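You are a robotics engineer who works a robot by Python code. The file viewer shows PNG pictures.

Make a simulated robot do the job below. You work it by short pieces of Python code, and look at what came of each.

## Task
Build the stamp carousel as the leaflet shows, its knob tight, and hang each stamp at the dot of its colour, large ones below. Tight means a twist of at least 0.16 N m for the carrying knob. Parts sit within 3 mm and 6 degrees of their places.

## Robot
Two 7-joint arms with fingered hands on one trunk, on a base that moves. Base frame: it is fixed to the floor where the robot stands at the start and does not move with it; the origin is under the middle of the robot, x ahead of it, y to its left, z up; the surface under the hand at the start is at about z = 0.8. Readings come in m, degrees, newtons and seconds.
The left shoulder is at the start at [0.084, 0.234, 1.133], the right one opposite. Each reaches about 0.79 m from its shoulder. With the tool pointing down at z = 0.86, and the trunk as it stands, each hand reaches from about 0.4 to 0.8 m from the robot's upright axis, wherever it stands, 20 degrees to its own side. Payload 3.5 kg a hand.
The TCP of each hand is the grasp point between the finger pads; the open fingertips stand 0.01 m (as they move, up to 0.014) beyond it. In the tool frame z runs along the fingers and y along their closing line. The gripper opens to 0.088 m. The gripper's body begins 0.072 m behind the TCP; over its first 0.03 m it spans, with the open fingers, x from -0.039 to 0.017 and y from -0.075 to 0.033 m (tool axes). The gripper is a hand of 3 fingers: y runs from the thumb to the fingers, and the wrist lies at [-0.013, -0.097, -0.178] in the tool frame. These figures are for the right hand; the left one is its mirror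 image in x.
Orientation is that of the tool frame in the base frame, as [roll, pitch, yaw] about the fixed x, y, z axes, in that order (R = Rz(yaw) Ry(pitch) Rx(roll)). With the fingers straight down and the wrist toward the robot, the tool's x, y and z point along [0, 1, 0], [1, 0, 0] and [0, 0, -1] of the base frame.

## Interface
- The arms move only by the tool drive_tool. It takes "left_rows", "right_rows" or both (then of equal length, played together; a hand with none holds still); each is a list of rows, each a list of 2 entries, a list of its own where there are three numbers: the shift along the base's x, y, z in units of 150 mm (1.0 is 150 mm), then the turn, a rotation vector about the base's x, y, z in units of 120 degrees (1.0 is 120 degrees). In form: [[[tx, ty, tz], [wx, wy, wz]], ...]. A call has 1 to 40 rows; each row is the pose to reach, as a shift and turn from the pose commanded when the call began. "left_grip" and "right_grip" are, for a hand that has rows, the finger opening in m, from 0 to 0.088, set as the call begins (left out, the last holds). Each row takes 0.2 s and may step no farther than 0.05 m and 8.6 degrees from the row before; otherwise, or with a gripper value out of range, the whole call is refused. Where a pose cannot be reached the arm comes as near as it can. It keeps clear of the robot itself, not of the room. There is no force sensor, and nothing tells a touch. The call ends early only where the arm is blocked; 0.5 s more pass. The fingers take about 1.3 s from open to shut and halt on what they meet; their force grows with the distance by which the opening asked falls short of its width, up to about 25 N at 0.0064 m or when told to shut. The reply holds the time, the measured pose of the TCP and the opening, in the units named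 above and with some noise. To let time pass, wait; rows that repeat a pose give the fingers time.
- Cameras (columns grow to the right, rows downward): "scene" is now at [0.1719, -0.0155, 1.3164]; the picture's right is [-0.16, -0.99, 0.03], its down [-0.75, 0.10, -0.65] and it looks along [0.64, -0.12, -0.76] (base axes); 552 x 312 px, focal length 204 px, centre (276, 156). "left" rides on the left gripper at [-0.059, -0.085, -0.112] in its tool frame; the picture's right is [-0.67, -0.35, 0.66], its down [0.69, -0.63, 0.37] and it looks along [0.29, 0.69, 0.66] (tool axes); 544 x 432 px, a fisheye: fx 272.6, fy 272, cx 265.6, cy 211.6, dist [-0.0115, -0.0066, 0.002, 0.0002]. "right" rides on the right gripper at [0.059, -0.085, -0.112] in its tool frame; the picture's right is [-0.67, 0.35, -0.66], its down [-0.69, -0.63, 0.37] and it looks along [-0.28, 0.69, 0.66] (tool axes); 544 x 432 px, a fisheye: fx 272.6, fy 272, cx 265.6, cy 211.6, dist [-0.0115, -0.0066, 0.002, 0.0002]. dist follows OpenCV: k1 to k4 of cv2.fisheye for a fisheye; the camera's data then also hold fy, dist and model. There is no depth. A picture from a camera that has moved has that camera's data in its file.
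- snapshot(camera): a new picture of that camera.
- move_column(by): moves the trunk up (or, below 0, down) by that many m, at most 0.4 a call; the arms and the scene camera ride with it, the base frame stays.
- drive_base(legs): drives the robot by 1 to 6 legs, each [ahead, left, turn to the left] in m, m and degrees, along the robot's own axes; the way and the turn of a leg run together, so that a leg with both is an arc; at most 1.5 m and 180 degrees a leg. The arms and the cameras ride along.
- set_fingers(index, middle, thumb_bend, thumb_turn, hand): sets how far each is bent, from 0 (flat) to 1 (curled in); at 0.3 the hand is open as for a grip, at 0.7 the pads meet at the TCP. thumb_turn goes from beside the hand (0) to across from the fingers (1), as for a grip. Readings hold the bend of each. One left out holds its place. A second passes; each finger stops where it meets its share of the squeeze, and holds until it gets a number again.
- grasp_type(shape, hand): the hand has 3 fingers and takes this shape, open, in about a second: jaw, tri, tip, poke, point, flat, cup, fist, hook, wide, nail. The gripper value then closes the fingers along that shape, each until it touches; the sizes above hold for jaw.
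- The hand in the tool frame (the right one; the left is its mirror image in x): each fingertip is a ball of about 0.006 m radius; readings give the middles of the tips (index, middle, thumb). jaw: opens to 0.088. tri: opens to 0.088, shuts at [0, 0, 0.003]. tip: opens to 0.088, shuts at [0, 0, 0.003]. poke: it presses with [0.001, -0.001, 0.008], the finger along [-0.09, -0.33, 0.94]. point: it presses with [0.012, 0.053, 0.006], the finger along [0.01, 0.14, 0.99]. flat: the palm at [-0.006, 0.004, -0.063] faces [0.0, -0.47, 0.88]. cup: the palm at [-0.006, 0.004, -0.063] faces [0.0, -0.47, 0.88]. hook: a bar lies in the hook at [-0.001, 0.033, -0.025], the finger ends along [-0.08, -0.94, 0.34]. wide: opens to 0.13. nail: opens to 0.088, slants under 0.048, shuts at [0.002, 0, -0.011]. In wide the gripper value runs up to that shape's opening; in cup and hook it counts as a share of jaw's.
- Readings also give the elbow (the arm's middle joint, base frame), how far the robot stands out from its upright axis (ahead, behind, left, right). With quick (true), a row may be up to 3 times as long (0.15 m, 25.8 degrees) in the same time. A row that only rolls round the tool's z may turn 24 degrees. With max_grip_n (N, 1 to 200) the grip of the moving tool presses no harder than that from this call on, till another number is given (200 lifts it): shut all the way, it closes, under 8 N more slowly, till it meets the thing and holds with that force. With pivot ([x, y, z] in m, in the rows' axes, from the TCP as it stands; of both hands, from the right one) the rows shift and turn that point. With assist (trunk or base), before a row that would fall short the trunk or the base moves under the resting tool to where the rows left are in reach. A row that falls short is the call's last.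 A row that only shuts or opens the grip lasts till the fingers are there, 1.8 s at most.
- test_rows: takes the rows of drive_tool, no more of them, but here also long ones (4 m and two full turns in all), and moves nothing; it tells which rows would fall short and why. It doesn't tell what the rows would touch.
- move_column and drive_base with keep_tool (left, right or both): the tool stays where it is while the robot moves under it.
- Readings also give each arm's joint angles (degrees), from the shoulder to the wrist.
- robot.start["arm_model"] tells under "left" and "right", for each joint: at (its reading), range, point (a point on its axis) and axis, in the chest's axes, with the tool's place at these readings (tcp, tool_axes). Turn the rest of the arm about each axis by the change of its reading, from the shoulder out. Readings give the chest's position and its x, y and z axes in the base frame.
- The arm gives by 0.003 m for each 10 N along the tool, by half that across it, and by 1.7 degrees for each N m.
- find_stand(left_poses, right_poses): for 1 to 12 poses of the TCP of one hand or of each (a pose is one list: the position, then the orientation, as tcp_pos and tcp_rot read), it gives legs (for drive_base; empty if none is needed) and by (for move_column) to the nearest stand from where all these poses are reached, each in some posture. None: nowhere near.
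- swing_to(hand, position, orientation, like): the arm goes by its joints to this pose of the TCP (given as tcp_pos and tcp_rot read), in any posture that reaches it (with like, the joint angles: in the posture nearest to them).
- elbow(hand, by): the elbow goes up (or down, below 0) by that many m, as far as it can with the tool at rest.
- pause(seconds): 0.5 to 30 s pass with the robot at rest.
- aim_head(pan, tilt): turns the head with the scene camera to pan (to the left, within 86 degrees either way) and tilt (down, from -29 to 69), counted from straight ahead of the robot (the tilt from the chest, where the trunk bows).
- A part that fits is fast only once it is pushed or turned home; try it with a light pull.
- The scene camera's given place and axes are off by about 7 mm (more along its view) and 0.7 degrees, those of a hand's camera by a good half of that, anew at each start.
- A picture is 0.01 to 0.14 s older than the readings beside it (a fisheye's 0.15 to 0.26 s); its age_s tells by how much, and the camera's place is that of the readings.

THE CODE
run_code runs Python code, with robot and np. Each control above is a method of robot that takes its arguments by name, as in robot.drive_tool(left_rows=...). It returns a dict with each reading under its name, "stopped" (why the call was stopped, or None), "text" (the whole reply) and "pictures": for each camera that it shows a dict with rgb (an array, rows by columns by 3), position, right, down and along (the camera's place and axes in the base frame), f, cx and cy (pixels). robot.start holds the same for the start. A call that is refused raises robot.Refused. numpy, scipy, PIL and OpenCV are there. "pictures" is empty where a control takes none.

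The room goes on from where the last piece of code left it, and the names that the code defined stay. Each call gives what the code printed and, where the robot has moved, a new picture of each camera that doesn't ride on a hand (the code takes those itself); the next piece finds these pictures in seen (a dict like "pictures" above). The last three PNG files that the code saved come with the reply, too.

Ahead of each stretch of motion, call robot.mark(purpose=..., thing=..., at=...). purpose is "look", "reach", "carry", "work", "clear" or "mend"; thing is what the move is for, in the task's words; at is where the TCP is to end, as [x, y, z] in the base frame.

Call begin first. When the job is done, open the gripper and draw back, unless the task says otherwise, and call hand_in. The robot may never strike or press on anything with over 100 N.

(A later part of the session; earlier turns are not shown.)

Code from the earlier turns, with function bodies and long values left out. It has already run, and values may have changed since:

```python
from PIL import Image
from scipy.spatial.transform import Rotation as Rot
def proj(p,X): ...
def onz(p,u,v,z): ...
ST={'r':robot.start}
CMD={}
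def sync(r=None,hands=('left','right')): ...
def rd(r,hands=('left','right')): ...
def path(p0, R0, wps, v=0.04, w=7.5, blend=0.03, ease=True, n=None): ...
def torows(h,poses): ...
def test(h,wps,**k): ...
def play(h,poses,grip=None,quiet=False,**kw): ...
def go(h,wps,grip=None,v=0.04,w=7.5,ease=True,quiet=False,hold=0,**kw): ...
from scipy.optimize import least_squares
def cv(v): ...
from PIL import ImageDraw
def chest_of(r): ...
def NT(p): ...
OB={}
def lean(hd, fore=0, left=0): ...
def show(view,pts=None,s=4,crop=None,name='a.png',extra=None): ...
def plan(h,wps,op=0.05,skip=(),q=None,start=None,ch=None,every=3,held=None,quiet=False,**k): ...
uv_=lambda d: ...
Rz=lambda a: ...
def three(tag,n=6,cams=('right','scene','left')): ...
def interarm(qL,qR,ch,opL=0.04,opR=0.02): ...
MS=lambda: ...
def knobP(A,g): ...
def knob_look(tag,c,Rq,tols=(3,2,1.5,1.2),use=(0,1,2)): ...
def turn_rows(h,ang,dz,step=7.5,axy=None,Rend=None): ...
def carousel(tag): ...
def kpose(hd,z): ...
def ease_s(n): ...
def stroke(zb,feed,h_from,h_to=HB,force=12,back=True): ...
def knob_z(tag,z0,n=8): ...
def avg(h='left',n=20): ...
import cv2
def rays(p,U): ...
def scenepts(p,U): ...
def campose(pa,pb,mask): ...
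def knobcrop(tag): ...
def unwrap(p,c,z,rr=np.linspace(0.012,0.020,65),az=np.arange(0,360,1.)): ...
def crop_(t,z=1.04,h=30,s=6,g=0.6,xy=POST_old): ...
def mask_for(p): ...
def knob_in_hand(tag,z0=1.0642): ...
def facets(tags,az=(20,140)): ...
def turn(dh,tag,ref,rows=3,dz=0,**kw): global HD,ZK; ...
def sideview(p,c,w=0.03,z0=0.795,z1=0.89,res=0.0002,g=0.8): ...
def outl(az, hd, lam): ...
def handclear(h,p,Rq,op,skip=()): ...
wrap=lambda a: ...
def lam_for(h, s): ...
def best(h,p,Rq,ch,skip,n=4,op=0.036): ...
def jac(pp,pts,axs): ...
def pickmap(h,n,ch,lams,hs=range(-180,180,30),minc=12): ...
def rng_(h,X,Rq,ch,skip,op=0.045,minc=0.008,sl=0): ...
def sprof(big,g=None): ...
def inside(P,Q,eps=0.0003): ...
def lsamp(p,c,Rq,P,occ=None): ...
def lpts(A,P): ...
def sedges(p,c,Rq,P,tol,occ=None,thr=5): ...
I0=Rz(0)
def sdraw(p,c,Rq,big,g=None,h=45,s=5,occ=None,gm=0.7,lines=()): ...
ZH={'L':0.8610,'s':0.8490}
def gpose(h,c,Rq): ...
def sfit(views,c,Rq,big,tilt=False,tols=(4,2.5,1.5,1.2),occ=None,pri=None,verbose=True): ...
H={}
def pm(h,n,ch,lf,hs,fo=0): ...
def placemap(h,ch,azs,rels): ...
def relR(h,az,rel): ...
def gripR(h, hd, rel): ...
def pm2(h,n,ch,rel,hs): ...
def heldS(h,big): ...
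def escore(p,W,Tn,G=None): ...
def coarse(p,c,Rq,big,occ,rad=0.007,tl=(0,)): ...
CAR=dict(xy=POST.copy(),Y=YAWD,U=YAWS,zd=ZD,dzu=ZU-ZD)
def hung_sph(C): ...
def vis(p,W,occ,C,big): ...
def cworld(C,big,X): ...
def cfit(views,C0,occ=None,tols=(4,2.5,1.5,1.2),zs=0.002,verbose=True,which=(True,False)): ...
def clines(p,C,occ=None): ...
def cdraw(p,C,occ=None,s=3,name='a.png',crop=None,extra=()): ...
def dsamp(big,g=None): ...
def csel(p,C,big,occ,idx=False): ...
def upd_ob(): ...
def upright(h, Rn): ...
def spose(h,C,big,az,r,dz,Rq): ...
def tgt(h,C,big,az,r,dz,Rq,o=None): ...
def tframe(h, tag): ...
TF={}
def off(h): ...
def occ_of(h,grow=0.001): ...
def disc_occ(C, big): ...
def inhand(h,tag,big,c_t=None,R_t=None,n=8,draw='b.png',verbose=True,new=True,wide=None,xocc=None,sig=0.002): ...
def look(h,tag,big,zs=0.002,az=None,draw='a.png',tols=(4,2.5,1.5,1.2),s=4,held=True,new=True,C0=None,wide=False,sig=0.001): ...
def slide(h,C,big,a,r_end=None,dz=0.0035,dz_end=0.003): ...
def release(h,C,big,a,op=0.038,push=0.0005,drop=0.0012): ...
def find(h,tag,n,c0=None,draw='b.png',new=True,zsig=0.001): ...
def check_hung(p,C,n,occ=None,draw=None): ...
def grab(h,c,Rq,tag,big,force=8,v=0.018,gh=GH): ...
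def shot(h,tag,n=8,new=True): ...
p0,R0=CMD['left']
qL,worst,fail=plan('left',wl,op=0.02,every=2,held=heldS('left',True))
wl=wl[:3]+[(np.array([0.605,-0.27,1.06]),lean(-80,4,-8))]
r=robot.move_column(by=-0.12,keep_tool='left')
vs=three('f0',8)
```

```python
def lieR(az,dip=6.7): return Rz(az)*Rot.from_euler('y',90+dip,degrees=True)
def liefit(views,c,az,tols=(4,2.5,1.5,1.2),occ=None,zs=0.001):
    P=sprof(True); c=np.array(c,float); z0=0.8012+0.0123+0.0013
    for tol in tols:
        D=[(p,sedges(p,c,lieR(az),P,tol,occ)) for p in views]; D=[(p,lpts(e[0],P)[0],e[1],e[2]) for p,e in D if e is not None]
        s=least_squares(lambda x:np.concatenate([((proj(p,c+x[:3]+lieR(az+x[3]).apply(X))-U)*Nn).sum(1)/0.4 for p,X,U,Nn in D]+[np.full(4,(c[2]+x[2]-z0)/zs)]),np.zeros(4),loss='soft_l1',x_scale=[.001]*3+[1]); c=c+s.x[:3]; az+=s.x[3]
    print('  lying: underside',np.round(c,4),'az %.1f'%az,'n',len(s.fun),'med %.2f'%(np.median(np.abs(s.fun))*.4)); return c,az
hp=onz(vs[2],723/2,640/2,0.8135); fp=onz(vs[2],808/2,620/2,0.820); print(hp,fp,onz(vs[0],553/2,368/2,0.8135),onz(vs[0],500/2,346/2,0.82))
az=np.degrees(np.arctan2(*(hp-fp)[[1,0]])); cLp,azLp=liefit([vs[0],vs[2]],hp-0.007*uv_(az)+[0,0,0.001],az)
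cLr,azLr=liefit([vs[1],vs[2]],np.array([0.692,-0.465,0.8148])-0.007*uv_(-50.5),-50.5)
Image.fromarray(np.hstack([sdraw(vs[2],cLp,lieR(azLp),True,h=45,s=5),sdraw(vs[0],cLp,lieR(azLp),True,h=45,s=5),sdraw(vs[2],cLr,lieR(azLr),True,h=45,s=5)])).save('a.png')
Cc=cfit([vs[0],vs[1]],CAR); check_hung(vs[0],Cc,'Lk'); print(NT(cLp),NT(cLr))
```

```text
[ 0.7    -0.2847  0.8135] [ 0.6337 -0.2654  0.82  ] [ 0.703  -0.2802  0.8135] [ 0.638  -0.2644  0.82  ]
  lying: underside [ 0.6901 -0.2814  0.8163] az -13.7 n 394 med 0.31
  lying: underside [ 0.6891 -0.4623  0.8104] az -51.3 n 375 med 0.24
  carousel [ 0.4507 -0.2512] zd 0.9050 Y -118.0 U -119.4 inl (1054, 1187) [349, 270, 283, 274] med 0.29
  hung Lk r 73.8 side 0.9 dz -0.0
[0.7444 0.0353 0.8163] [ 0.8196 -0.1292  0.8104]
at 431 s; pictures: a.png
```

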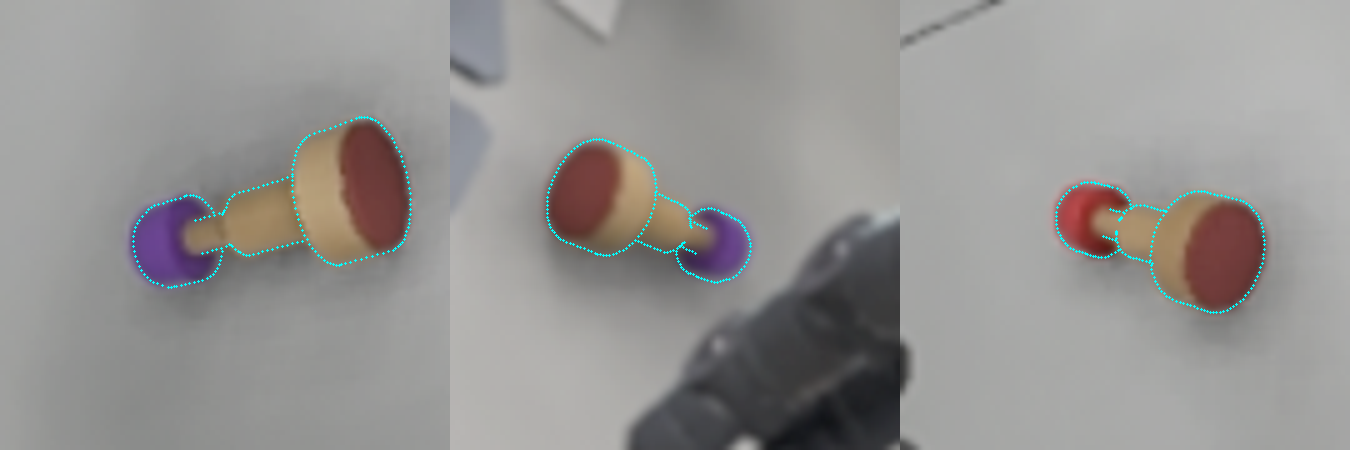

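```python
def lying_ob(n,c,az):
    u=uv_(az)[:2]; OB[n+'1']=(c[:2]-0.051*u,0.02,0.8,0.838); OB[n+'2']=(c[:2]+0.007*u,0.014,0.8,0.827); OB[n+'3']=(c[:2]-0.022*u,0.014,0.8,0.827)
cLr=np.array([0.6875,-0.4605,0.8148]); cLp=np.array([0.6905,-0.2815,0.8148]); lying_ob('Lr',cLr,azLr); lying_ob('Lp',cLp,azLp)
chN=chest_of(ST['r'])
for n,c,az in (('Lr',cLr,azLr),('Lp',cLp,azLp)):
    X=c+0.005*uv_(az)
    for h,hd in (('right',az+90),('left',az-90)):
        for al in (-30,-15,0,15,30):
            b_=rng_(h,X,outl(az,hd,al),chN,[n+'1',n+'2',n+'3','table'],op=0.04)
            if b_: print(n,h,round(hd),al,b_)
```

```text
Lr right 39 -30 (29, 'Lo', [102, 38, -119, 68, 78, -11, 7], '16/16', [0.91, 1.14])
Lr right 39 -15 (52, 'Lo', [100, 35, -118, 53, 158, -27, -56], '21/21', [0.95, 1.12])
Lr right 39 0 (82, 'Lo', [82, 16, -9, 15, 81, -80, -44], '18/18', [1.04, 1.06])
Lp right 76 -30 (36, 'D', [85, 28, -79, 65, 111, -37, -59], '16/22', [0.93, 1.12])
Lp right 76 -15 (42, 'd_on', [94, 20, -94, 44, 151, -52, -70], '14/19', [0.97, 1.09])
Lp left -104 -30 (-42, 'leaf', [49, 13, -18, 83, 59, -80, -34], '0/18', '')
Lp left -104 -15 (-33, 'leaf', [106, 36, -121, 72, 159, -19, -65], '0/22', '')
Lp left -104 0 (-32, 'leaf', [80, 32, -66, 54, 123, -66, -34], '0/20', '')
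at 431 s; pictures: none, as the robot has not moved
```

```python
robot.mark(purpose='mend',thing='large red stamp, stand it up',at=list(cLr+0.005*uv_(azLr)))
r=robot.grasp_type(shape='tip',hand='right'); ST['r']=r; print(r['right_fingertips'],r['right_opening'],r['right_bend'])
Xr=cLr+0.0052*uv_(azLr)+[0,0,-0.0006]; Rr=outl(azLr,azLr+90,-8)
wr=[(np.array([0.58,-0.44,0.95]),outl(azLr,azLr+90,-6)),(Xr+[-0.003,0.003,0.05],Rr)]
wl=[(np.array([0.58,-0.19,1.10]),lean(-85,0,0))]
qR,worst,fail=plan('right',wr+[(Xr,Rr)],op=0.05,every=4,skip=('Lr1','Lr2','Lr3')); print(worst,fail)
qL,worst,fail=plan('left',wl,op=0.04,every=4); print(worst,fail)
test('right',wr+[(Xr,Rr)]); test('left',wl)
```

```text
[[0.0, 0.0492, 0.0016], [-0.0071, -0.0041, -0.036], [-0.0004, -0.0498, 0.0014]] 0.0832 [0.31, 0.91, 0.33, 0.98]
0 [ 0.455 -0.424  0.987]  [ 68  78 -43 118 121 -75  11] elbz 1.11 [(73, 'd_on', 6), (94, 'D', 0)] arm (121, 'd_on', 13) body 172
4 [ 0.51  -0.431  0.97 ]  [ 72  68 -46 107 115 -76   9] elbz 1.09 [(81, 'Lo', 2), (96, 'd_on', 6)] arm (123, 'd_on', 13) body 212
8 [ 0.566 -0.438  0.954]  [ 74  59 -48  95 110 -76   4] elbz 1.08 [(80, 'Lo', 2), (114, 'd_on', 17)] arm (114, 'd_on', 17) body 234
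12 [ 0.614 -0.447  0.923]  [ 75  50 -50  82 106 -74  -4] elbz 1.06 [(98, 'Lo', 2), (114, 'table', 0)] arm (117, 'd_on', 17) body 230
16 [ 0.659 -0.456  0.887]  [ 77  41 -50  65 104 -72 -15] elbz 1.04 [(78, 'table', 0), (103, 'Lo', 17)] arm (103, 'Lo', 17) body 208
20 [ 0.689 -0.463  0.843]  [ 78  32 -49  47 103 -68 -28] elbz 1.03 [(34, 'table', 0), (82, 'Lo', 17)] arm (82, 'Lo', 17) body 187
22 [ 0.691 -0.465  0.814]  [ 76  29 -48  42 103 -65 -33] elbz 1.02 [(5, 'table', 0), (66, 'Lo', 17)] arm (66, 'Lo', 17) body 181
(5, 'table', 0) False
0 [ 0.6   -0.258  1.066]  [ 98  54 -59 104 106 -78  39] elbz 1.17 [(78, 'leaf', 5), (90, 'd_on', 2)] arm (95, 'leaf', 14) body 187
4 [ 0.587 -0.213  1.089]  [ 99  61 -56 107 119 -81  35] elbz 1.18 [(67, 'leaf', 2), (95, 'd_on', 0)] arm (109, 'leaf', 13) body 179
6 [ 0.58 -0.19  1.1 ]  [ 99  65 -55 108 126 -83  34] elbz 1.19 [(73, 'leaf', 2), (101, 'd_on', 0)] arm (117, 'leaf', 13) body 174
(67, 'leaf', 2) False
every row is in reach
right fingertips at the last pose, as now bent (base frame): [[0.73, -0.434, 0.813], [0.689, -0.467, 0.854], [0.652, -0.495, 0.814]]
every row is in reach
left fingertips at the last pose, as now bent (base frame): [[0.576, -0.193, 1.097], [0.59, -0.191, 1.097], [0.581, -0.186, 1.098]]
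at 433 s; pictures: scene
```

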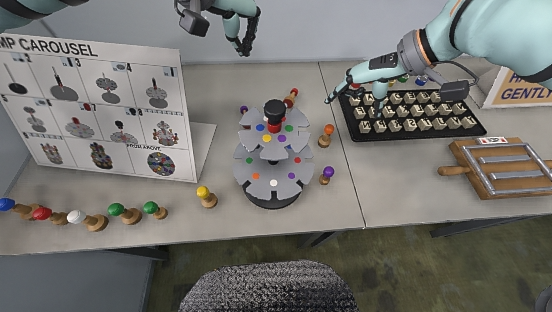

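```python
wr[-1]=(Xr+[-0.002,0.002,0.035],Rr)
def go2(wl,wr,gl=None,gr=None,v=0.04,w=7.5,hold=0,quiet=False,**kw):
    n=max(len(path(*CMD['left'],wl,v=v,w=w)),len(path(*CMD['right'],wr,v=v,w=w)))
    P={'left':path(*CMD['left'],wl,v=v,w=w,n=n),'right':path(*CMD['right'],wr,v=v,w=w,n=n)}
    for h in P: P[h]+=[P[h][-1]]*hold
    for i in range(0,n+hold,40):
        a={h+'_rows':torows(h,P[h][i:i+40]) for h in P}
        if gl is not None: a['left_grip']=float(gl)
        if gr is not None: a['right_grip']=float(gr)
        r=robot.drive_tool(**a,**kw); ST['r']=r
        for h in P: CMD[h]=P[h][i:i+40][-1]
        if r.get('stopped'): print(r['text']); sync(r); return r
    if not quiet: rd(r)
    return r
r=go2(wl,wr,gl=0.04,gr=0.045,v=0.035,hold=2); print(r['right_fingertips'])
p=shot('right','g0'); c,az=liefit([p],cLr,azLr,occ=occ_of('right'),tols=(6,4,2.5,1.5,1.2)); print(off('right'),np.array(r['right_tcp_pos'])-TF['right'][0])
Image.fromarray(sdraw(p,c,lieR(az),True,occ=occ_of('right'),h=75,s=5)).save('a.png'); show(p,{},2,None,'b.png')
```

```text
left t 438.0 [0.5803, -0.1913, 1.0999] [-179.9, -0.1, 4.6] open 0.039 J [99.0, 65.2, -54.6, 108.9, 125.9, -83.5, 33.9] elb [0.5759, 0.1782, 1.1892]
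right t 438.0 [0.6895, -0.4607, 0.849] [-180.0, 8.1, 128.7] open 0.0444 J [77.3, 32.9, -48.7, 50.3, 102.3, -68.1, -25.0] elb [0.3169, -0.4974, 1.0333]
[[0.0005, 0.0287, 0.0032], [-0.0072, -0.0031, -0.0404], [0.0006, -0.0288, 0.0031]]
  lying: underside [ 0.6854 -0.4573  0.8156] az -50.5 n 181 med 0.28
[-0.0007 -0.0019 -0.0009] [ 0.0001 -0.     -0.0011]
at 438 s; pictures: scene, a.png, b.png
```

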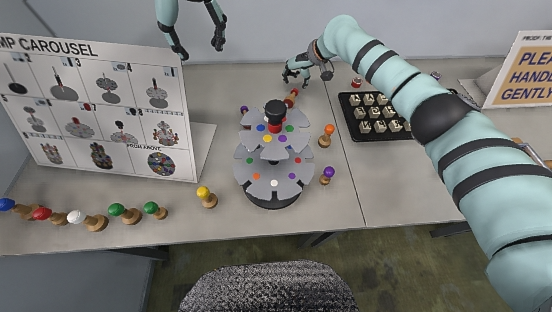

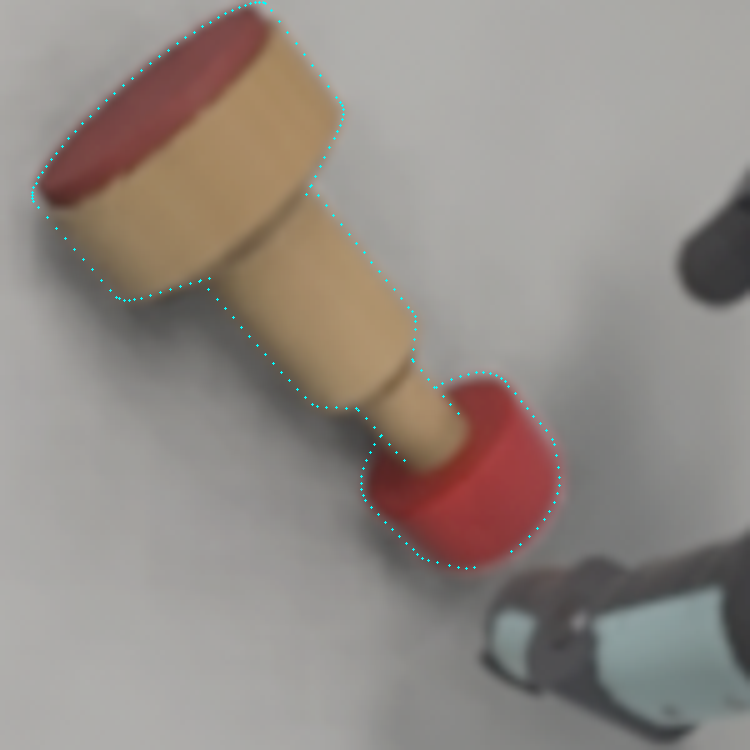

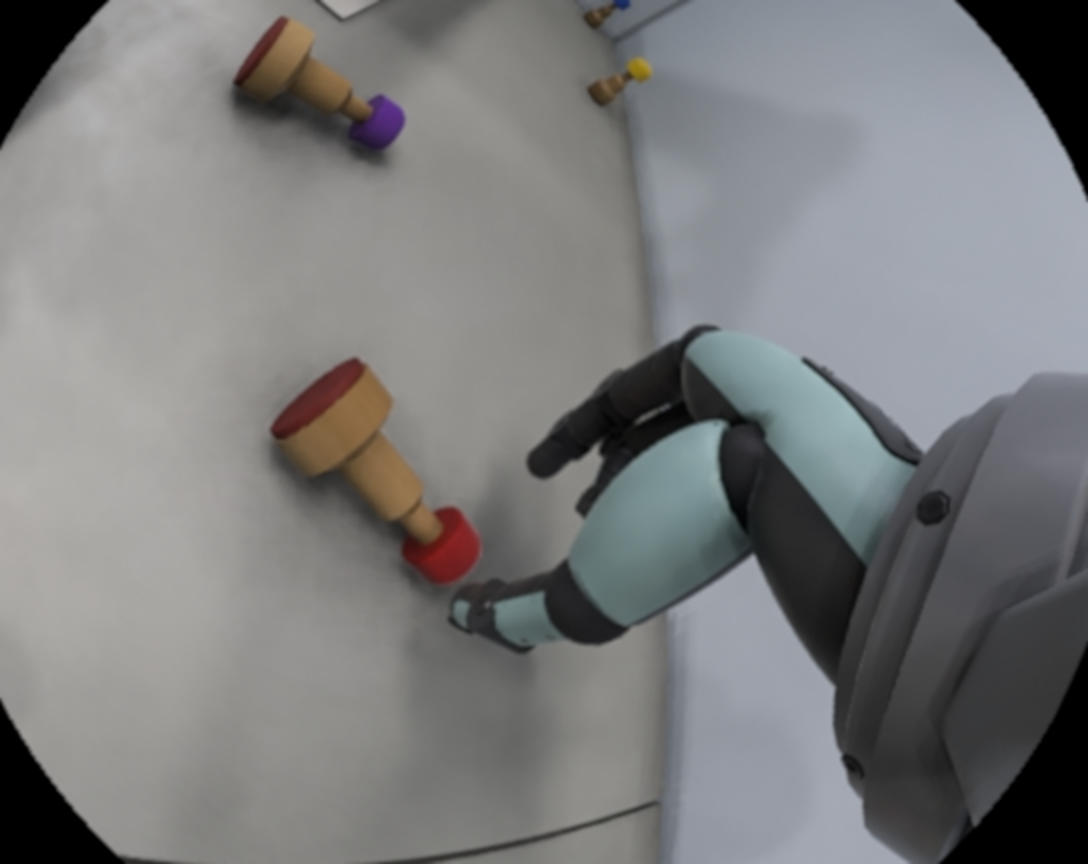

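```python
def tipdraw(h,p,name,s=14,hw=22):
    pt,Rt=TF[h]; ims=[]
    for t in ST['r'][h+'_fingertips']:
        W=pt+Rt.apply(t); u=proj(p,W); d=W-p['position']; d/=np.linalg.norm(d); e1=np.cross(d,[0,0,1]); e1/=np.linalg.norm(e1); e2=np.cross(d,e1); a=np.linspace(0,2*np.pi,40)[:,None]
        U=proj(p,W+0.006*(np.cos(a)*e1+np.sin(a)*e2)); u0=u.astype(int)-hw
        im=Image.fromarray((255*(p['rgb']/255.)**0.6).astype(np.uint8)).crop((*u0,*(u0+2*hw))).resize((2*hw*s,)*2,Image.BICUBIC); dr=ImageDraw.Draw(im); dr.line([tuple(z) for z in (U-u0+.5)*s],fill=(0,255,255))
        for k,col in enumerate(('red','green','blue')): dr.line([tuple((u-u0+.5)*s),tuple((proj(p,W+Rt.apply(np.eye(3)[k]*0.002))-u0+.5)*s)],fill=col,width=2)
        ims.append(np.array(im))
    Image.fromarray(np.hstack(ims)).save(name)
tipdraw('right',p,'a.png',s=11); pl=shot('left','g0'); tipdraw('left',pl,'b.png',s=11)
print(np.array(r['left_tcp_pos'])-TF['left'][0])
```

```text
[-0.0013  0.0001  0.0017]
at 438 s; pictures: a.png, b.png
```

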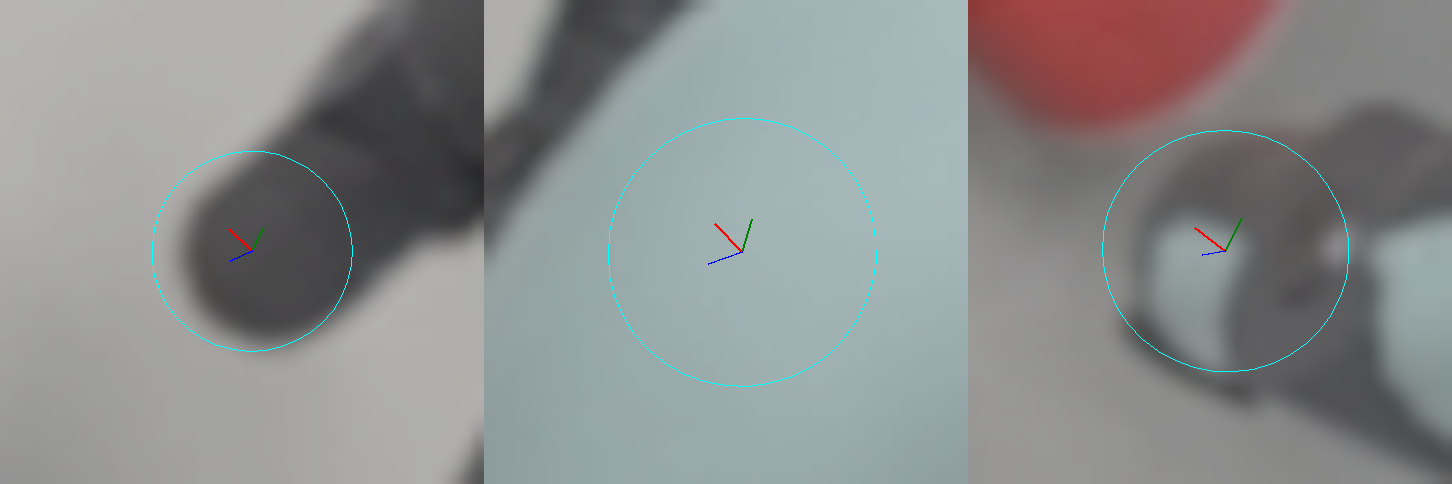

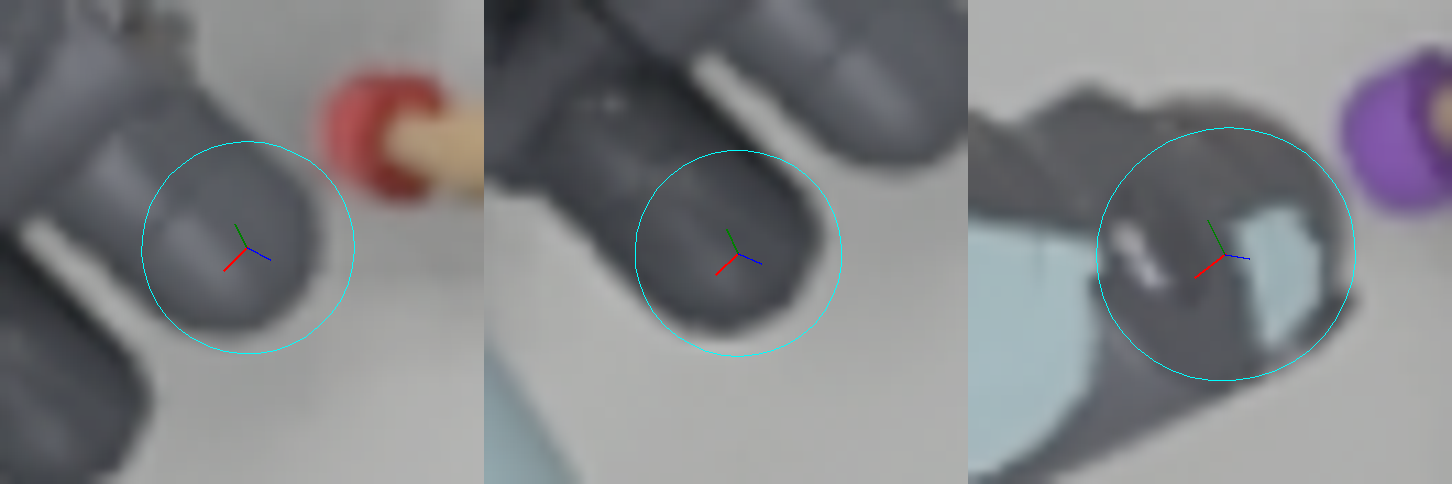

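```python
TIPR=np.array([-0.0004,0.0,0.0031])
cLr,azLr=np.array([c[0],c[1],0.8152]),az
Xr=cLr+0.0052*uv_(azLr)+[0,0,-0.0006]; Rr=outl(azLr,azLr+90,-8); OFFR=off('right').copy()
go('right',[(Xr-Rr.apply(TIPR)+OFFR,Rr)],v=0.018,grip=0.034,quiet=True)
r=play('right',[CMD['right']]*1,grip=0.0,max_grip_n=2); print(r['right_fingertips'])
r=play('right',[CMD['right']]*2,quiet=True); print(r['right_fingertips'],r['right_opening'])
p=shot('right','g1'); c,az=liefit([p],cLr,azLr,occ=occ_of('right')); pt,Rt=TF['right']
print(np.round(lieR(az).inv().apply(pt+Rt.apply(r['right_fingertips'])-c)*1000,1))
Image.fromarray(sdraw(p,c,lieR(az),True,occ=occ_of('right'),h=90,s=5)).save('a.png')
```

```text
right t 440.6 [0.689, -0.4621, 0.8166] [-179.8, 8.0, 129.2] open 0.021 J [75.1, 30.5, -48.1, 46.8, 101.3, -65.5, -29.9] elb [0.3165, -0.4869, 1.0191]
  err mm [ 1.4  0.5 -0.1] deg 0.4
[[-0.0005, 0.0166, 0.003], [-0.0069, -0.0024, -0.0417], [-0.0007, -0.0182, 0.0023]]
[[-0.0005, 0.0166, 0.003], [-0.0072, -0.0027, -0.0435], [-0.0007, -0.0182, 0.0023]] 0.0209
  lying: underside [ 0.6858 -0.4577  0.8142] az -52.2 n 148 med 0.21
[[ -0.2  15.2   5. ]
 [-46.9  -4.   -0. ]
 [ -1.1 -19.6   5.7]]
at 441 s; pictures: scene, a.png
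```

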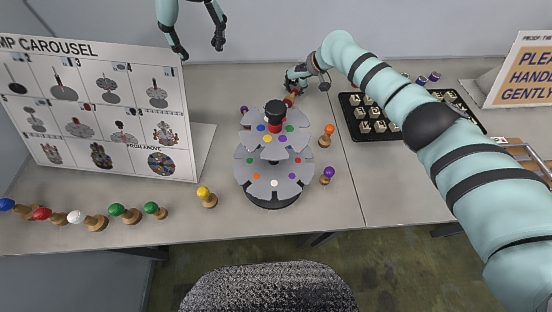

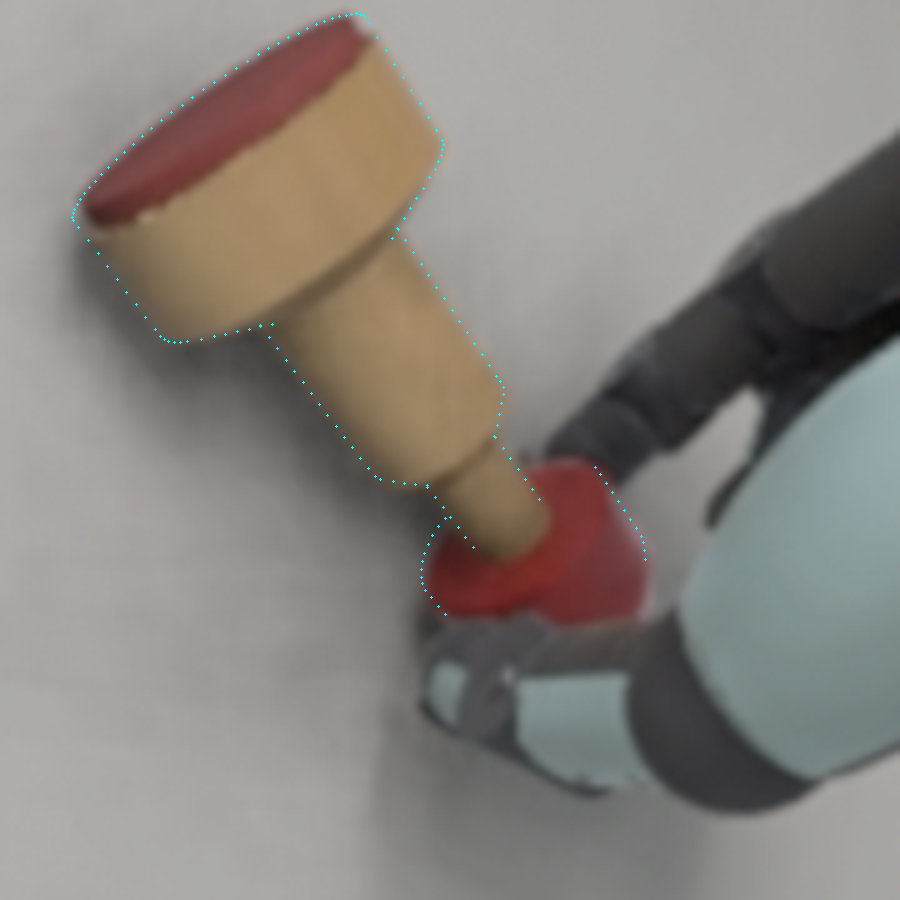

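```python
def arc_setup(az):
    p0,R0=CMD['right']; tip=p0+R0.apply(TIPR); return dict(az=az,Pv=tip-0.0662*uv_(az)-[0,0,0.0133],R=0.067)
def arc_pose(A,th,al):
    e=np.radians(th+15.5); Rq=outl(A['az'],A['az']+90,al); return A['Pv']+A['R']*(np.cos(e)*uv_(A['az'])+[0,0,np.sin(e)])-Rq.apply(TIPR),Rq
def held_tilt(tag,az,th0,big=True,views=('right',)):
    # find the pinched stamp's elevation
    p=shot('right',tag); pt,Rt=TF['right']; tip=pt+Rt.apply(TIPR); G=cv2.GaussianBlur((255*(p['rgb']/255.)**0.7).astype(np.float32),(0,0),1.2); oc=occ_of('right'); P=sprof(big); sc=[]
    for th in np.arange(-10,105,2.):
        Rq=lieR(az,-th); c=tip-Rq.apply([0,0,0.0052]); A_=lsamp(p,c,Rq,P,oc); X,T_=lpts(A_,P); sc.append((escore(p,c+Rq.apply(X),Rq.apply(T_),G),th))
    th=max(sc)[1]; Rq=lieR(az,-th); c=tip-Rq.apply([0,0,0.0052])
    for tol in (5,3,2,1.5):
        A_,U,Nn=sedges(p,c,Rq,P,tol,oc); X=lpts(A_,P)[0]; e1,e2=Rq.apply([1,0,0]),Rq.apply([0,1,0])
        s=least_squares(lambda x:((proj(p,c+x[:3]+(Rot.from_rotvec(e1*x[3]+e2*x[4])*Rq).apply(X))-U)*Nn).sum(1)/0.4,np.zeros(5),loss='soft_l1',x_scale=[.001]*3+[.02]*2); c=c+s.x[:3]; Rq=Rot.from_rotvec(e1*s.x[3]+e2*s.x[4])*Rq
    ax=Rq.apply([0,0,1]); low=(c+ax*P[0,1])[2]-P[1,0]*np.sqrt(1-ax[2]**2); tp=Rq.inv().apply(pt+Rt.apply(ST['r']['right_fingertips'])-c)
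    print('  elevation %.1f'%np.degrees(np.arctan2(ax[2],ax@uv_(az))),'side %.1f'%np.degrees(np.arcsin(ax@uv_(az+90))),'lowest z %.4f'%low,'c',np.round(c,4),'tips',np.round(tp[[0,2]]*1000,1).tolist(),ST['r']['right_opening'],'med %.2f'%(np.median(np.abs(s.fun))*.4))
    Image.fromarray(sdraw(p,c,Rq,big,occ=oc,h=100,s=4)).save('a.png'); return c,Rq,low
A=arc_setup(azLr)
ps=[arc_pose(A,th,al) for th,al in ((0,-8.5),(8,-10),(17,-12),(26,-14),(33,-16),(35,-17),(35,-17))]
r=play('right',ps); c,Rq,low=held_tilt('g2',azLr,35)
```

```text
right t 442.7 [0.6714, -0.4432, 0.8567] [-179.9, 17.1, 129.1] open 0.0208 J [72.9, 39.6, -52.0, 71.3, 87.7, -62.2, -12.4] elb [0.2865, -0.5258, 1.026]
  err mm [-0.9  0.8  1.7] deg 0.47
  elevation 38.1 side -3.1 lowest z 0.8019 c [ 0.6677 -0.4404  0.8524] tips [[1.7, 16.7, 3.4], [0.5, -17.3, 6.2]] 0.0208 med 0.17
at 443 s; pictures: scene, a.png
```

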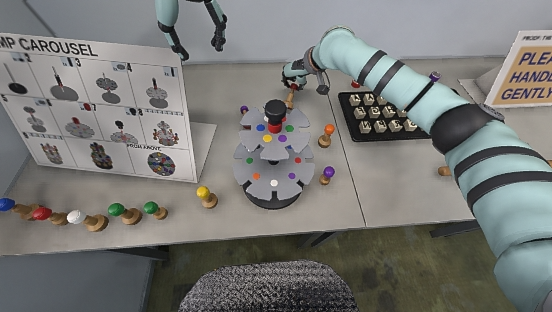

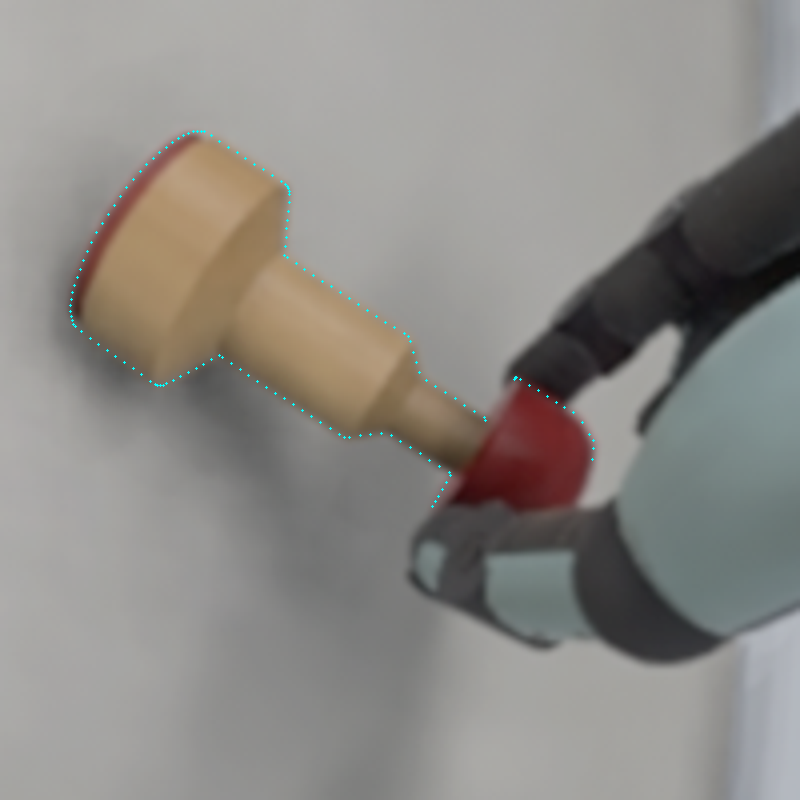

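```python
ps=[arc_pose(A,th,al) for th,al in ((41,-18),(50,-20),(59,-22),(68,-24),(74,-25),(75,-25))]
r=play('right',ps); c,Rq,low=held_tilt('g3',azLr,75)
```

```text
right t 444.1 [0.6448, -0.4099, 0.8704] [180.0, 25.1, 129.4] open 0.0208 J [71.1, 44.3, -55.5, 89.9, 72.2, -62.8, 4.7] elb [0.2641, -0.5441, 1.0259]
  err mm [0.3 0.5 0.3] deg 0.16
  elevation 71.1 side 0.4 lowest z 0.8038 c [ 0.6441 -0.4098  0.8656] tips [[0.4, 16.2, 3.0], [-1.2, -17.2, 4.1]] 0.0208 med 0.14
at 444 s; pictures: scene, a.png
```

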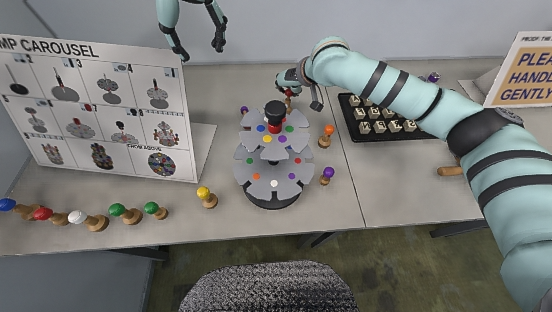

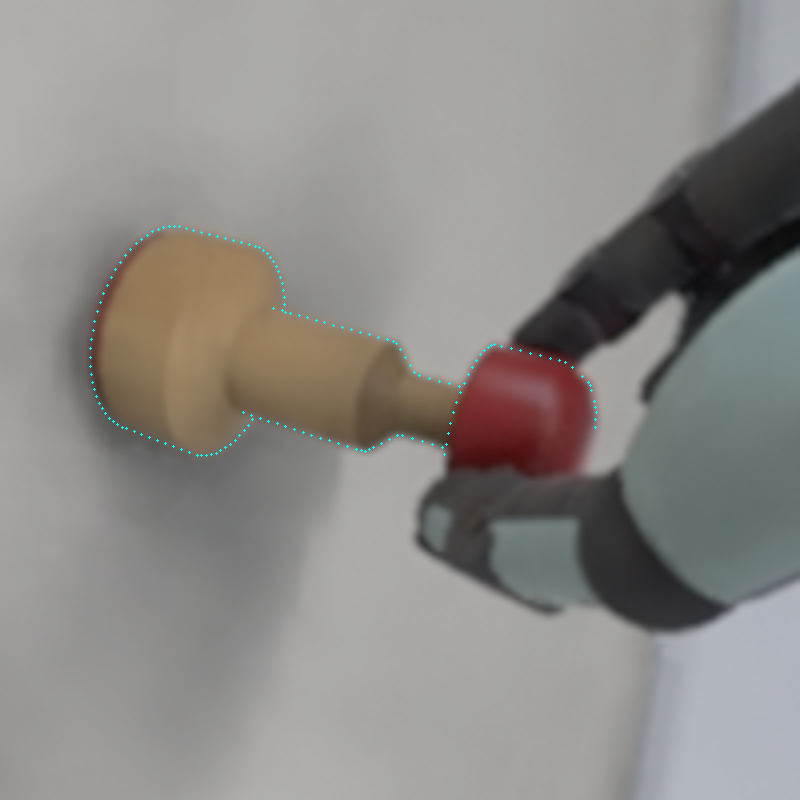

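```python
for k in ('Lr1','Lr2','Lr3'): OB.pop(k)
p0,R0=CMD['right']; tip0=p0+R0.apply(TIPR); spot=np.array([0.392,-0.468])
def tp(x,y,z,hd,al): Rq=outl(hd-90,hd,al); return np.array([x,y,z])-Rq.apply(TIPR),Rq
hd0=azLr+90
wr=[tp(tip0[0]-0.02,tip0[1]-0.005,0.91,hd0,-28),tp(0.56,-0.445,0.962,hd0,-33),tp(0.43,-0.468,0.96,hd0,-38),tp(*spot,0.92,hd0,-39),tp(*spot,0.88,hd0,-39)]
heldP=np.array([[*R0.inv().apply(c+Rq.apply([0,0,z])-p0),r_] for z,r_ in ((-0.05,0.019),(-0.025,0.01))])
qR,worst,fail=plan('right',wr,op=0.02,every=2,held=heldP); print(worst,fail); t=test('right',wr)
```

```text
0 [ 0.638 -0.412  0.883]  [ 71  46 -55  92  73 -64   5] elbz 1.03 [(12, 'table', 32), (59, 'D', 17)] arm (59, 'D', 17) body 214
2 [ 0.626 -0.415  0.909]  [ 72  49 -54  97  73 -67   8] elbz 1.05 [(38, 'table', 32), (61, 'd_on', 17)] arm (61, 'd_on', 17) body 212
4 [ 0.606 -0.423  0.927]  [ 72  54 -53 103  74 -68  11] elbz 1.06 [(56, 'table', 32), (61, 'd_on', 17)] arm (61, 'd_on', 17) body 210
6 [ 0.584 -0.433  0.944]  [ 71  58 -52 109  75 -70  12] elbz 1.07 [(62, 'Lo', 32), (68, 'd_on', 17)] arm (68, 'd_on', 17) body 205
8 [ 0.562 -0.442  0.962]  [ 71  63 -50 114  76 -70  14] elbz 1.08 [(46, 'Lo', 32), (80, 'd_on', 17)] arm (80, 'd_on', 17) body 196
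10 [ 0.535 -0.448  0.964]  [ 68  68 -49 121  75 -70  15] elbz 1.08 [(25, 'Lo', 32), (90, 'd_on', 9)] arm (92, 'd_on', 17) body 185
12 [ 0.506 -0.453  0.964]  [ 64  74 -47 127  73 -68  17] elbz 1.09 [(11, 'Lo', 32), (80, 'tray', 32)] arm (93, 'd_on', 13) body 171
14 [ 0.478 -0.458  0.963]  [ 61  80 -45 133  71 -66  18] elbz 1.10 [(10, 'Lo', 32), (68, 'tray', 32)] arm (97, 'd_on', 13) body 155
16 [ 0.449 -0.463  0.963]  [ 56  86 -43 138  69 -62  19] elbz 1.12 [(19, 'Lo', 32), (57, 'tray', 32)] arm (106, 'd_on', 13) body 142
18 [ 0.423 -0.466  0.956]  [ 50  92 -41 142  64 -57  20] elbz 1.13 [(35, 'Lo', 32), (49, 'tray', 32)] arm (115, 'd_on', 13) body 134
20 [ 0.403 -0.466  0.935] FAIL [ 19  53   0 143  77 -93   1] elbz 0.93 [(39, 'tray', 32), (49, 'Lo', 32)] arm (110, 'table', 24) body 134
21 [ 0.393 -0.466  0.925] FAIL [ 16  56   0 143  75 -88  -2] elbz 0.94 [(40, 'tray', 32), (51, 'table', 32)] arm (126, 'table', 24) body 138
22 [ 0.391 -0.466  0.911] FAIL [ 13  53   0 143  72 -87  -5] elbz 0.92 [(37, 'tray', 32), (38, 'table', 32)] arm (119, 'sp', 13) body 138
23 [ 0.391 -0.466  0.897] FAIL [ 11  48   0 143  69 -88  -8] elbz 0.90 [(23, 'table', 32), (36, 'tray', 32)] arm (106, 'sp', 13) body 136
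24 [ 0.391 -0.466  0.882] FAIL [  8  45  -1 143  65 -87 -11] elbz 0.89 [(9, 'table', 32), (36, 'tray', 32)] arm (93, 'sp', 13) body 133
(9, 'table', 32) True
right hand would fall short: row 9, 10 (row 9: joint 4 at its end (1 is at the shoulder); short by 0.022 m and 0.0 degrees; another posture of the arm reaches the last pose; with assist the robot looks for a place from which the rows are in reach)
right fingertips at the last pose, as now bent (base frame): [[0.406, -0.457, 0.879], [0.375, -0.451, 0.92], [0.379, -0.477, 0.881]]
at 444 s; pictures: scene
```

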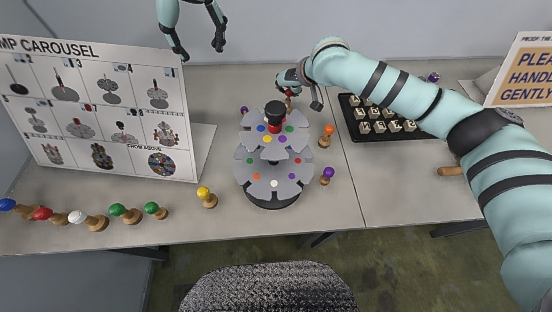

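```python
spot=np.array([0.396,-0.474])
wr=[tp(tip0[0]-0.02,tip0[1]-0.005,0.912,hd0+3,-27),tp(0.56,-0.448,0.966,hd0+15,-29),tp(0.44,-0.474,0.964,75,-32),tp(*spot,0.925,82,-33),tp(*spot,0.882,82,-33)]
qR,worst,fail=plan('right',wr,op=0.02,every=4,held=heldP); print(worst,fail); t=test('right',wr)
if 'every row' in t['text'] and not fail:
    robot.mark(purpose='mend',thing='large red stamp, set it upright',at=[*spot,0.866])
    r=go('right',wr,v=0.028,w=6,hold=1); c,Rq,low=held_tilt('g4',82-90,80); show(cv('Rg4'),{},2,None,'b.png')
```

```text
0 [ 0.639 -0.412  0.883]  [ 71  46 -55  91  74 -63   3] elbz 1.03 [(12, 'table', 32), (61, 'D', 17)] arm (61, 'D', 17) body 214
4 [ 0.607 -0.424  0.929]  [ 72  54 -52 100  82 -65  -1] elbz 1.06 [(57, 'table', 32), (78, 'd_on', 17)] arm (78, 'd_on', 17) body 219
8 [ 0.565 -0.444  0.963]  [ 70  65 -48 107  94 -64 -13] elbz 1.08 [(45, 'Lo', 32), (92, 'table', 32)] arm (115, 'd_on', 13) body 222
12 [ 0.51  -0.458  0.968]  [ 62  75 -42 115 107 -60 -31] elbz 1.09 [(16, 'Lo', 32), (80, 'tray', 32)] arm (123, 'd_on', 13) body 224
16 [ 0.453 -0.47   0.967]  [ 50  86 -33 119 123 -56 -53] elbz 1.11 [(27, 'Lo', 32), (57, 'tray', 32)] arm (145, 'd_on', 13) body 231
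20 [ 0.406 -0.474  0.938]  [ 34  92 -26 123 134 -52 -75] elbz 1.12 [(39, 'tray', 32), (56, 'Lo', 32)] arm (159, 'Lo', 13) body 224
24 [ 0.394 -0.474  0.884]  [ 27  88 -27 122 130 -49 -83] elbz 1.09 [(12, 'table', 32), (33, 'tray', 32)] arm (124, 'tray', 13) body 226
(12, 'table', 32) False
every row is in reach
right fingertips at the last pose, as now bent (base frame): [[0.399, -0.457, 0.881], [0.377, -0.474, 0.925], [0.393, -0.49, 0.883]]
right t 447.6 [0.3943, -0.4721, 0.8856] [179.5, 33.1, 171.5] open 0.0225 J [26.4, 90.3, -26.2, 123.2, 130.7, -47.5, -82.9] elb [0.0124, -0.6072, 1.0976]
  err mm [0.3 1.6 1.2] deg 0.49
  elevation 83.9 side -1.0 lowest z 0.8189 c [ 0.3953 -0.4737  0.8797] tips [[-0.3, 16.0, 3.1], [-1.0, -17.6, 4.3]] 0.0225 med 0.22
at 448 s; pictures: scene, a.png, b.png
```

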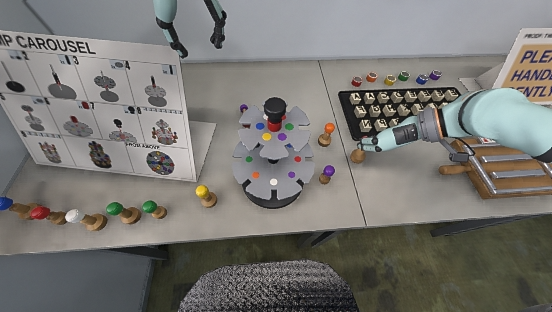

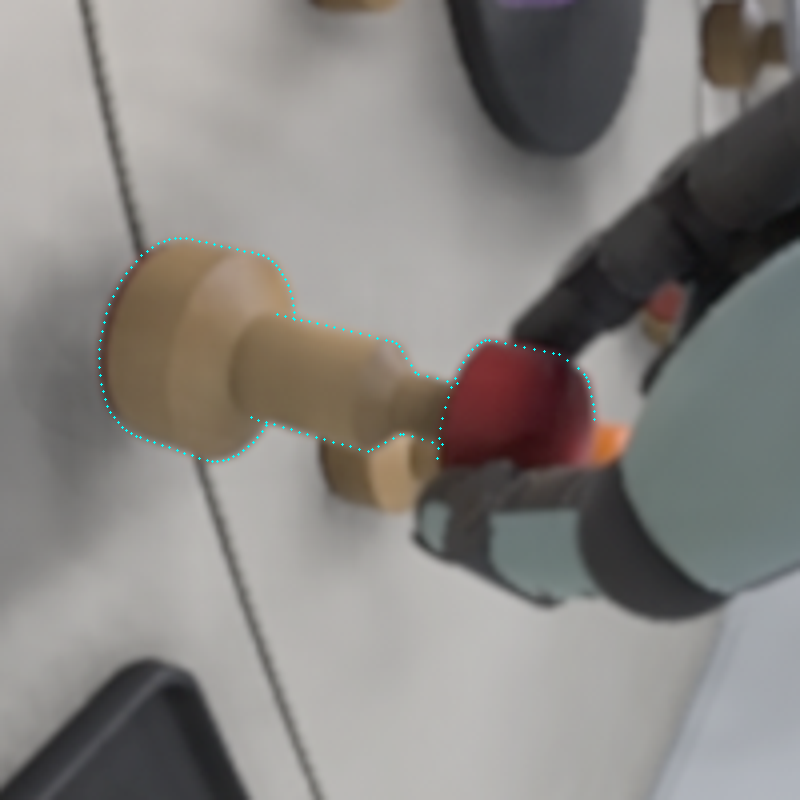

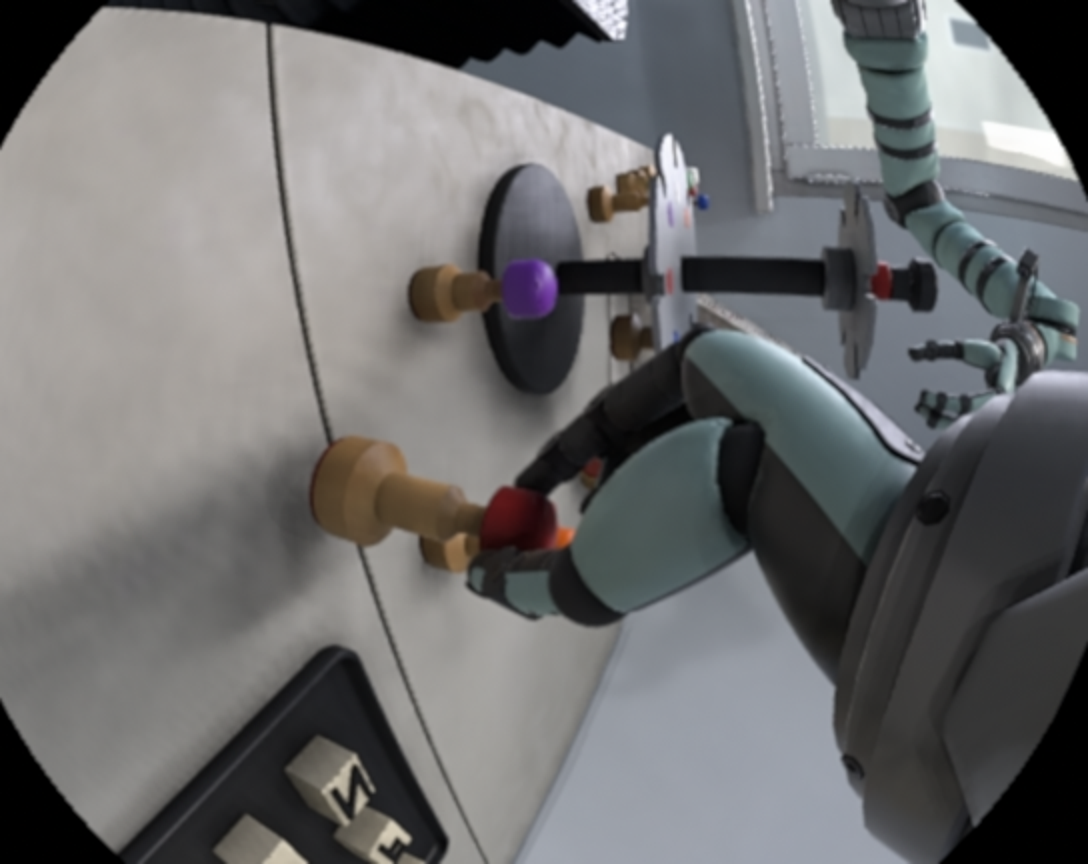

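```python
p0,R0=CMD['right']; tip0=p0+R0.apply(TIPR); u=uv_(-8)
ps=[tp(*(tip0+d),82,al) for d,al in (([0,0,-0.007],-34),([0,0,-0.014],-35.5),(np.array([0,0,-0.018])-0.001*u,-37),(np.array([0,0,-0.0192])-0.002*u,-37.5),(np.array([0,0,-0.0192])-0.002*u,-37.5))]
play('right',ps,quiet=True)
robot.mark(purpose='clear',thing='large red stamp',at=list(tip0+[0,0,0.03]))
r=play('right',[CMD['right']],grip=0.045,quiet=True)
p=shot('right','g5'); cR,_=sfit([p],[c[0]-0.003,c[1],ZH['L']],I0,True,tilt=True,occ=occ_of('right'),tols=(7,4,2.5,1.5))
Image.fromarray(sdraw(p,cR,_,True,occ=occ_of('right'),h=100,s=4)).save('a.png')
OB['Lr']=(cR[:2].copy(),0.017,0.8,0.88)
Xp=cLp+0.0052*uv_(azLp)+[0,0,-0.0006]; Rpp=outl(azLp,azLp+90,-14)
p0,R0=CMD['right']
wr=[(p0+[-0.003,0,0.035],R0),(np.array([0.50,-0.45,0.935]),outl(-10,80,-25)),(np.array([0.64,-0.36,0.90]),outl(azLp,azLp+90,-17)),(Xp+[-0.004,0,0.035],Rpp)]
qR,worst,fail=plan('right',wr+[(Xp,Rpp)],op=0.045,every=3,skip=('Lp1','Lp2','Lp3')); print(worst,fail); t=test('right',wr+[(Xp,Rpp)]); print(interarm(np.array(r['left_joint angles']),qR,chest_of(r)))
```

```text
stamp [ 0.3902 -0.4714  0.861 ] tilt [0.4 0.3] n 184 inl 172 med 0.21
0 [ 0.391 -0.473  0.879]  [ 21  90 -23 124 129 -43 -90] elbz 1.09 [(3, 'Lr', 0), (43, 'tray', 2)] arm (66, 'Lr', 13) body 221
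3 [ 0.41  -0.469  0.907]  [ 32  89 -27 123 129 -49 -79] elbz 1.09 [(22, 'Lr', 2), (44, 'Lo', 1)] arm (88, 'Lr', 13) body 227
6 [ 0.451 -0.46   0.92 ]  [ 48  81 -36 116 126 -59 -65] elbz 1.08 [(30, 'Lo', 0), (50, 'Lr', 2)] arm (103, 'Lr', 13) body 241
9 [ 0.492 -0.452  0.932]  [ 60  73 -42 108 127 -68 -55] elbz 1.07 [(41, 'Lo', 0), (79, 'D', 3)] arm (116, 'Lr', 17) body 246
12 [ 0.529 -0.431  0.928]  [ 66  65 -47 101 124 -71 -50] elbz 1.06 [(49, 'Lo', 2), (71, 'D', 3)] arm (110, 'd_on', 13) body 242
15 [ 0.565 -0.408  0.919]  [ 71  57 -51  94 122 -72 -46] elbz 1.06 [(65, 'Lo', 2), (69, 'D', 3)] arm (101, 'd_on', 13) body 235
18 [ 0.601 -0.385  0.91 ]  [ 76  49 -54  85 120 -73 -45] elbz 1.05 [(77, 'D', 6), (95, 'Lo', 5)] arm (100, 'Lo', 17) body 225
21 [ 0.636 -0.362  0.901]  [ 80  41 -56  74 120 -74 -45] elbz 1.05 [(90, 'table', 0), (94, 'D', 6)] arm (97, 'Lo', 17) body 206
24 [ 0.659 -0.331  0.881]  [ 81  33 -57  66 118 -73 -46] elbz 1.05 [(71, 'table', 0), (93, 'D', 17)] arm (93, 'D', 17) body 188
27 [ 0.68  -0.299  0.86 ]  [ 83  25 -58  56 117 -72 -48] elbz 1.04 [(50, 'table', 0), (63, 'd_on', 28)] arm (63, 'd_on', 28) body 169
30 [ 0.694 -0.283  0.829]  [ 83  18 -58  46 117 -70 -54] elbz 1.03 [(18, 'table', 0), (40, 'd_on', 27)] arm (40, 'd_on', 27) body 154
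31 [ 0.696 -0.283  0.814]  [ 82  16 -58  43 117 -70 -57] elbz 1.02 [(4, 'table', 0), (35, 'd_on', 27)] arm (35, 'd_on', 27) body 151
(3, 'Lr', 0) False
every row is in reach
right fingertips at the last pose, as now bent (base frame): [[0.704, -0.255, 0.811], [0.693, -0.284, 0.855], [0.69, -0.31, 0.812]]
(139, 1, 30)
at 451 s; pictures: scene, a.png
```

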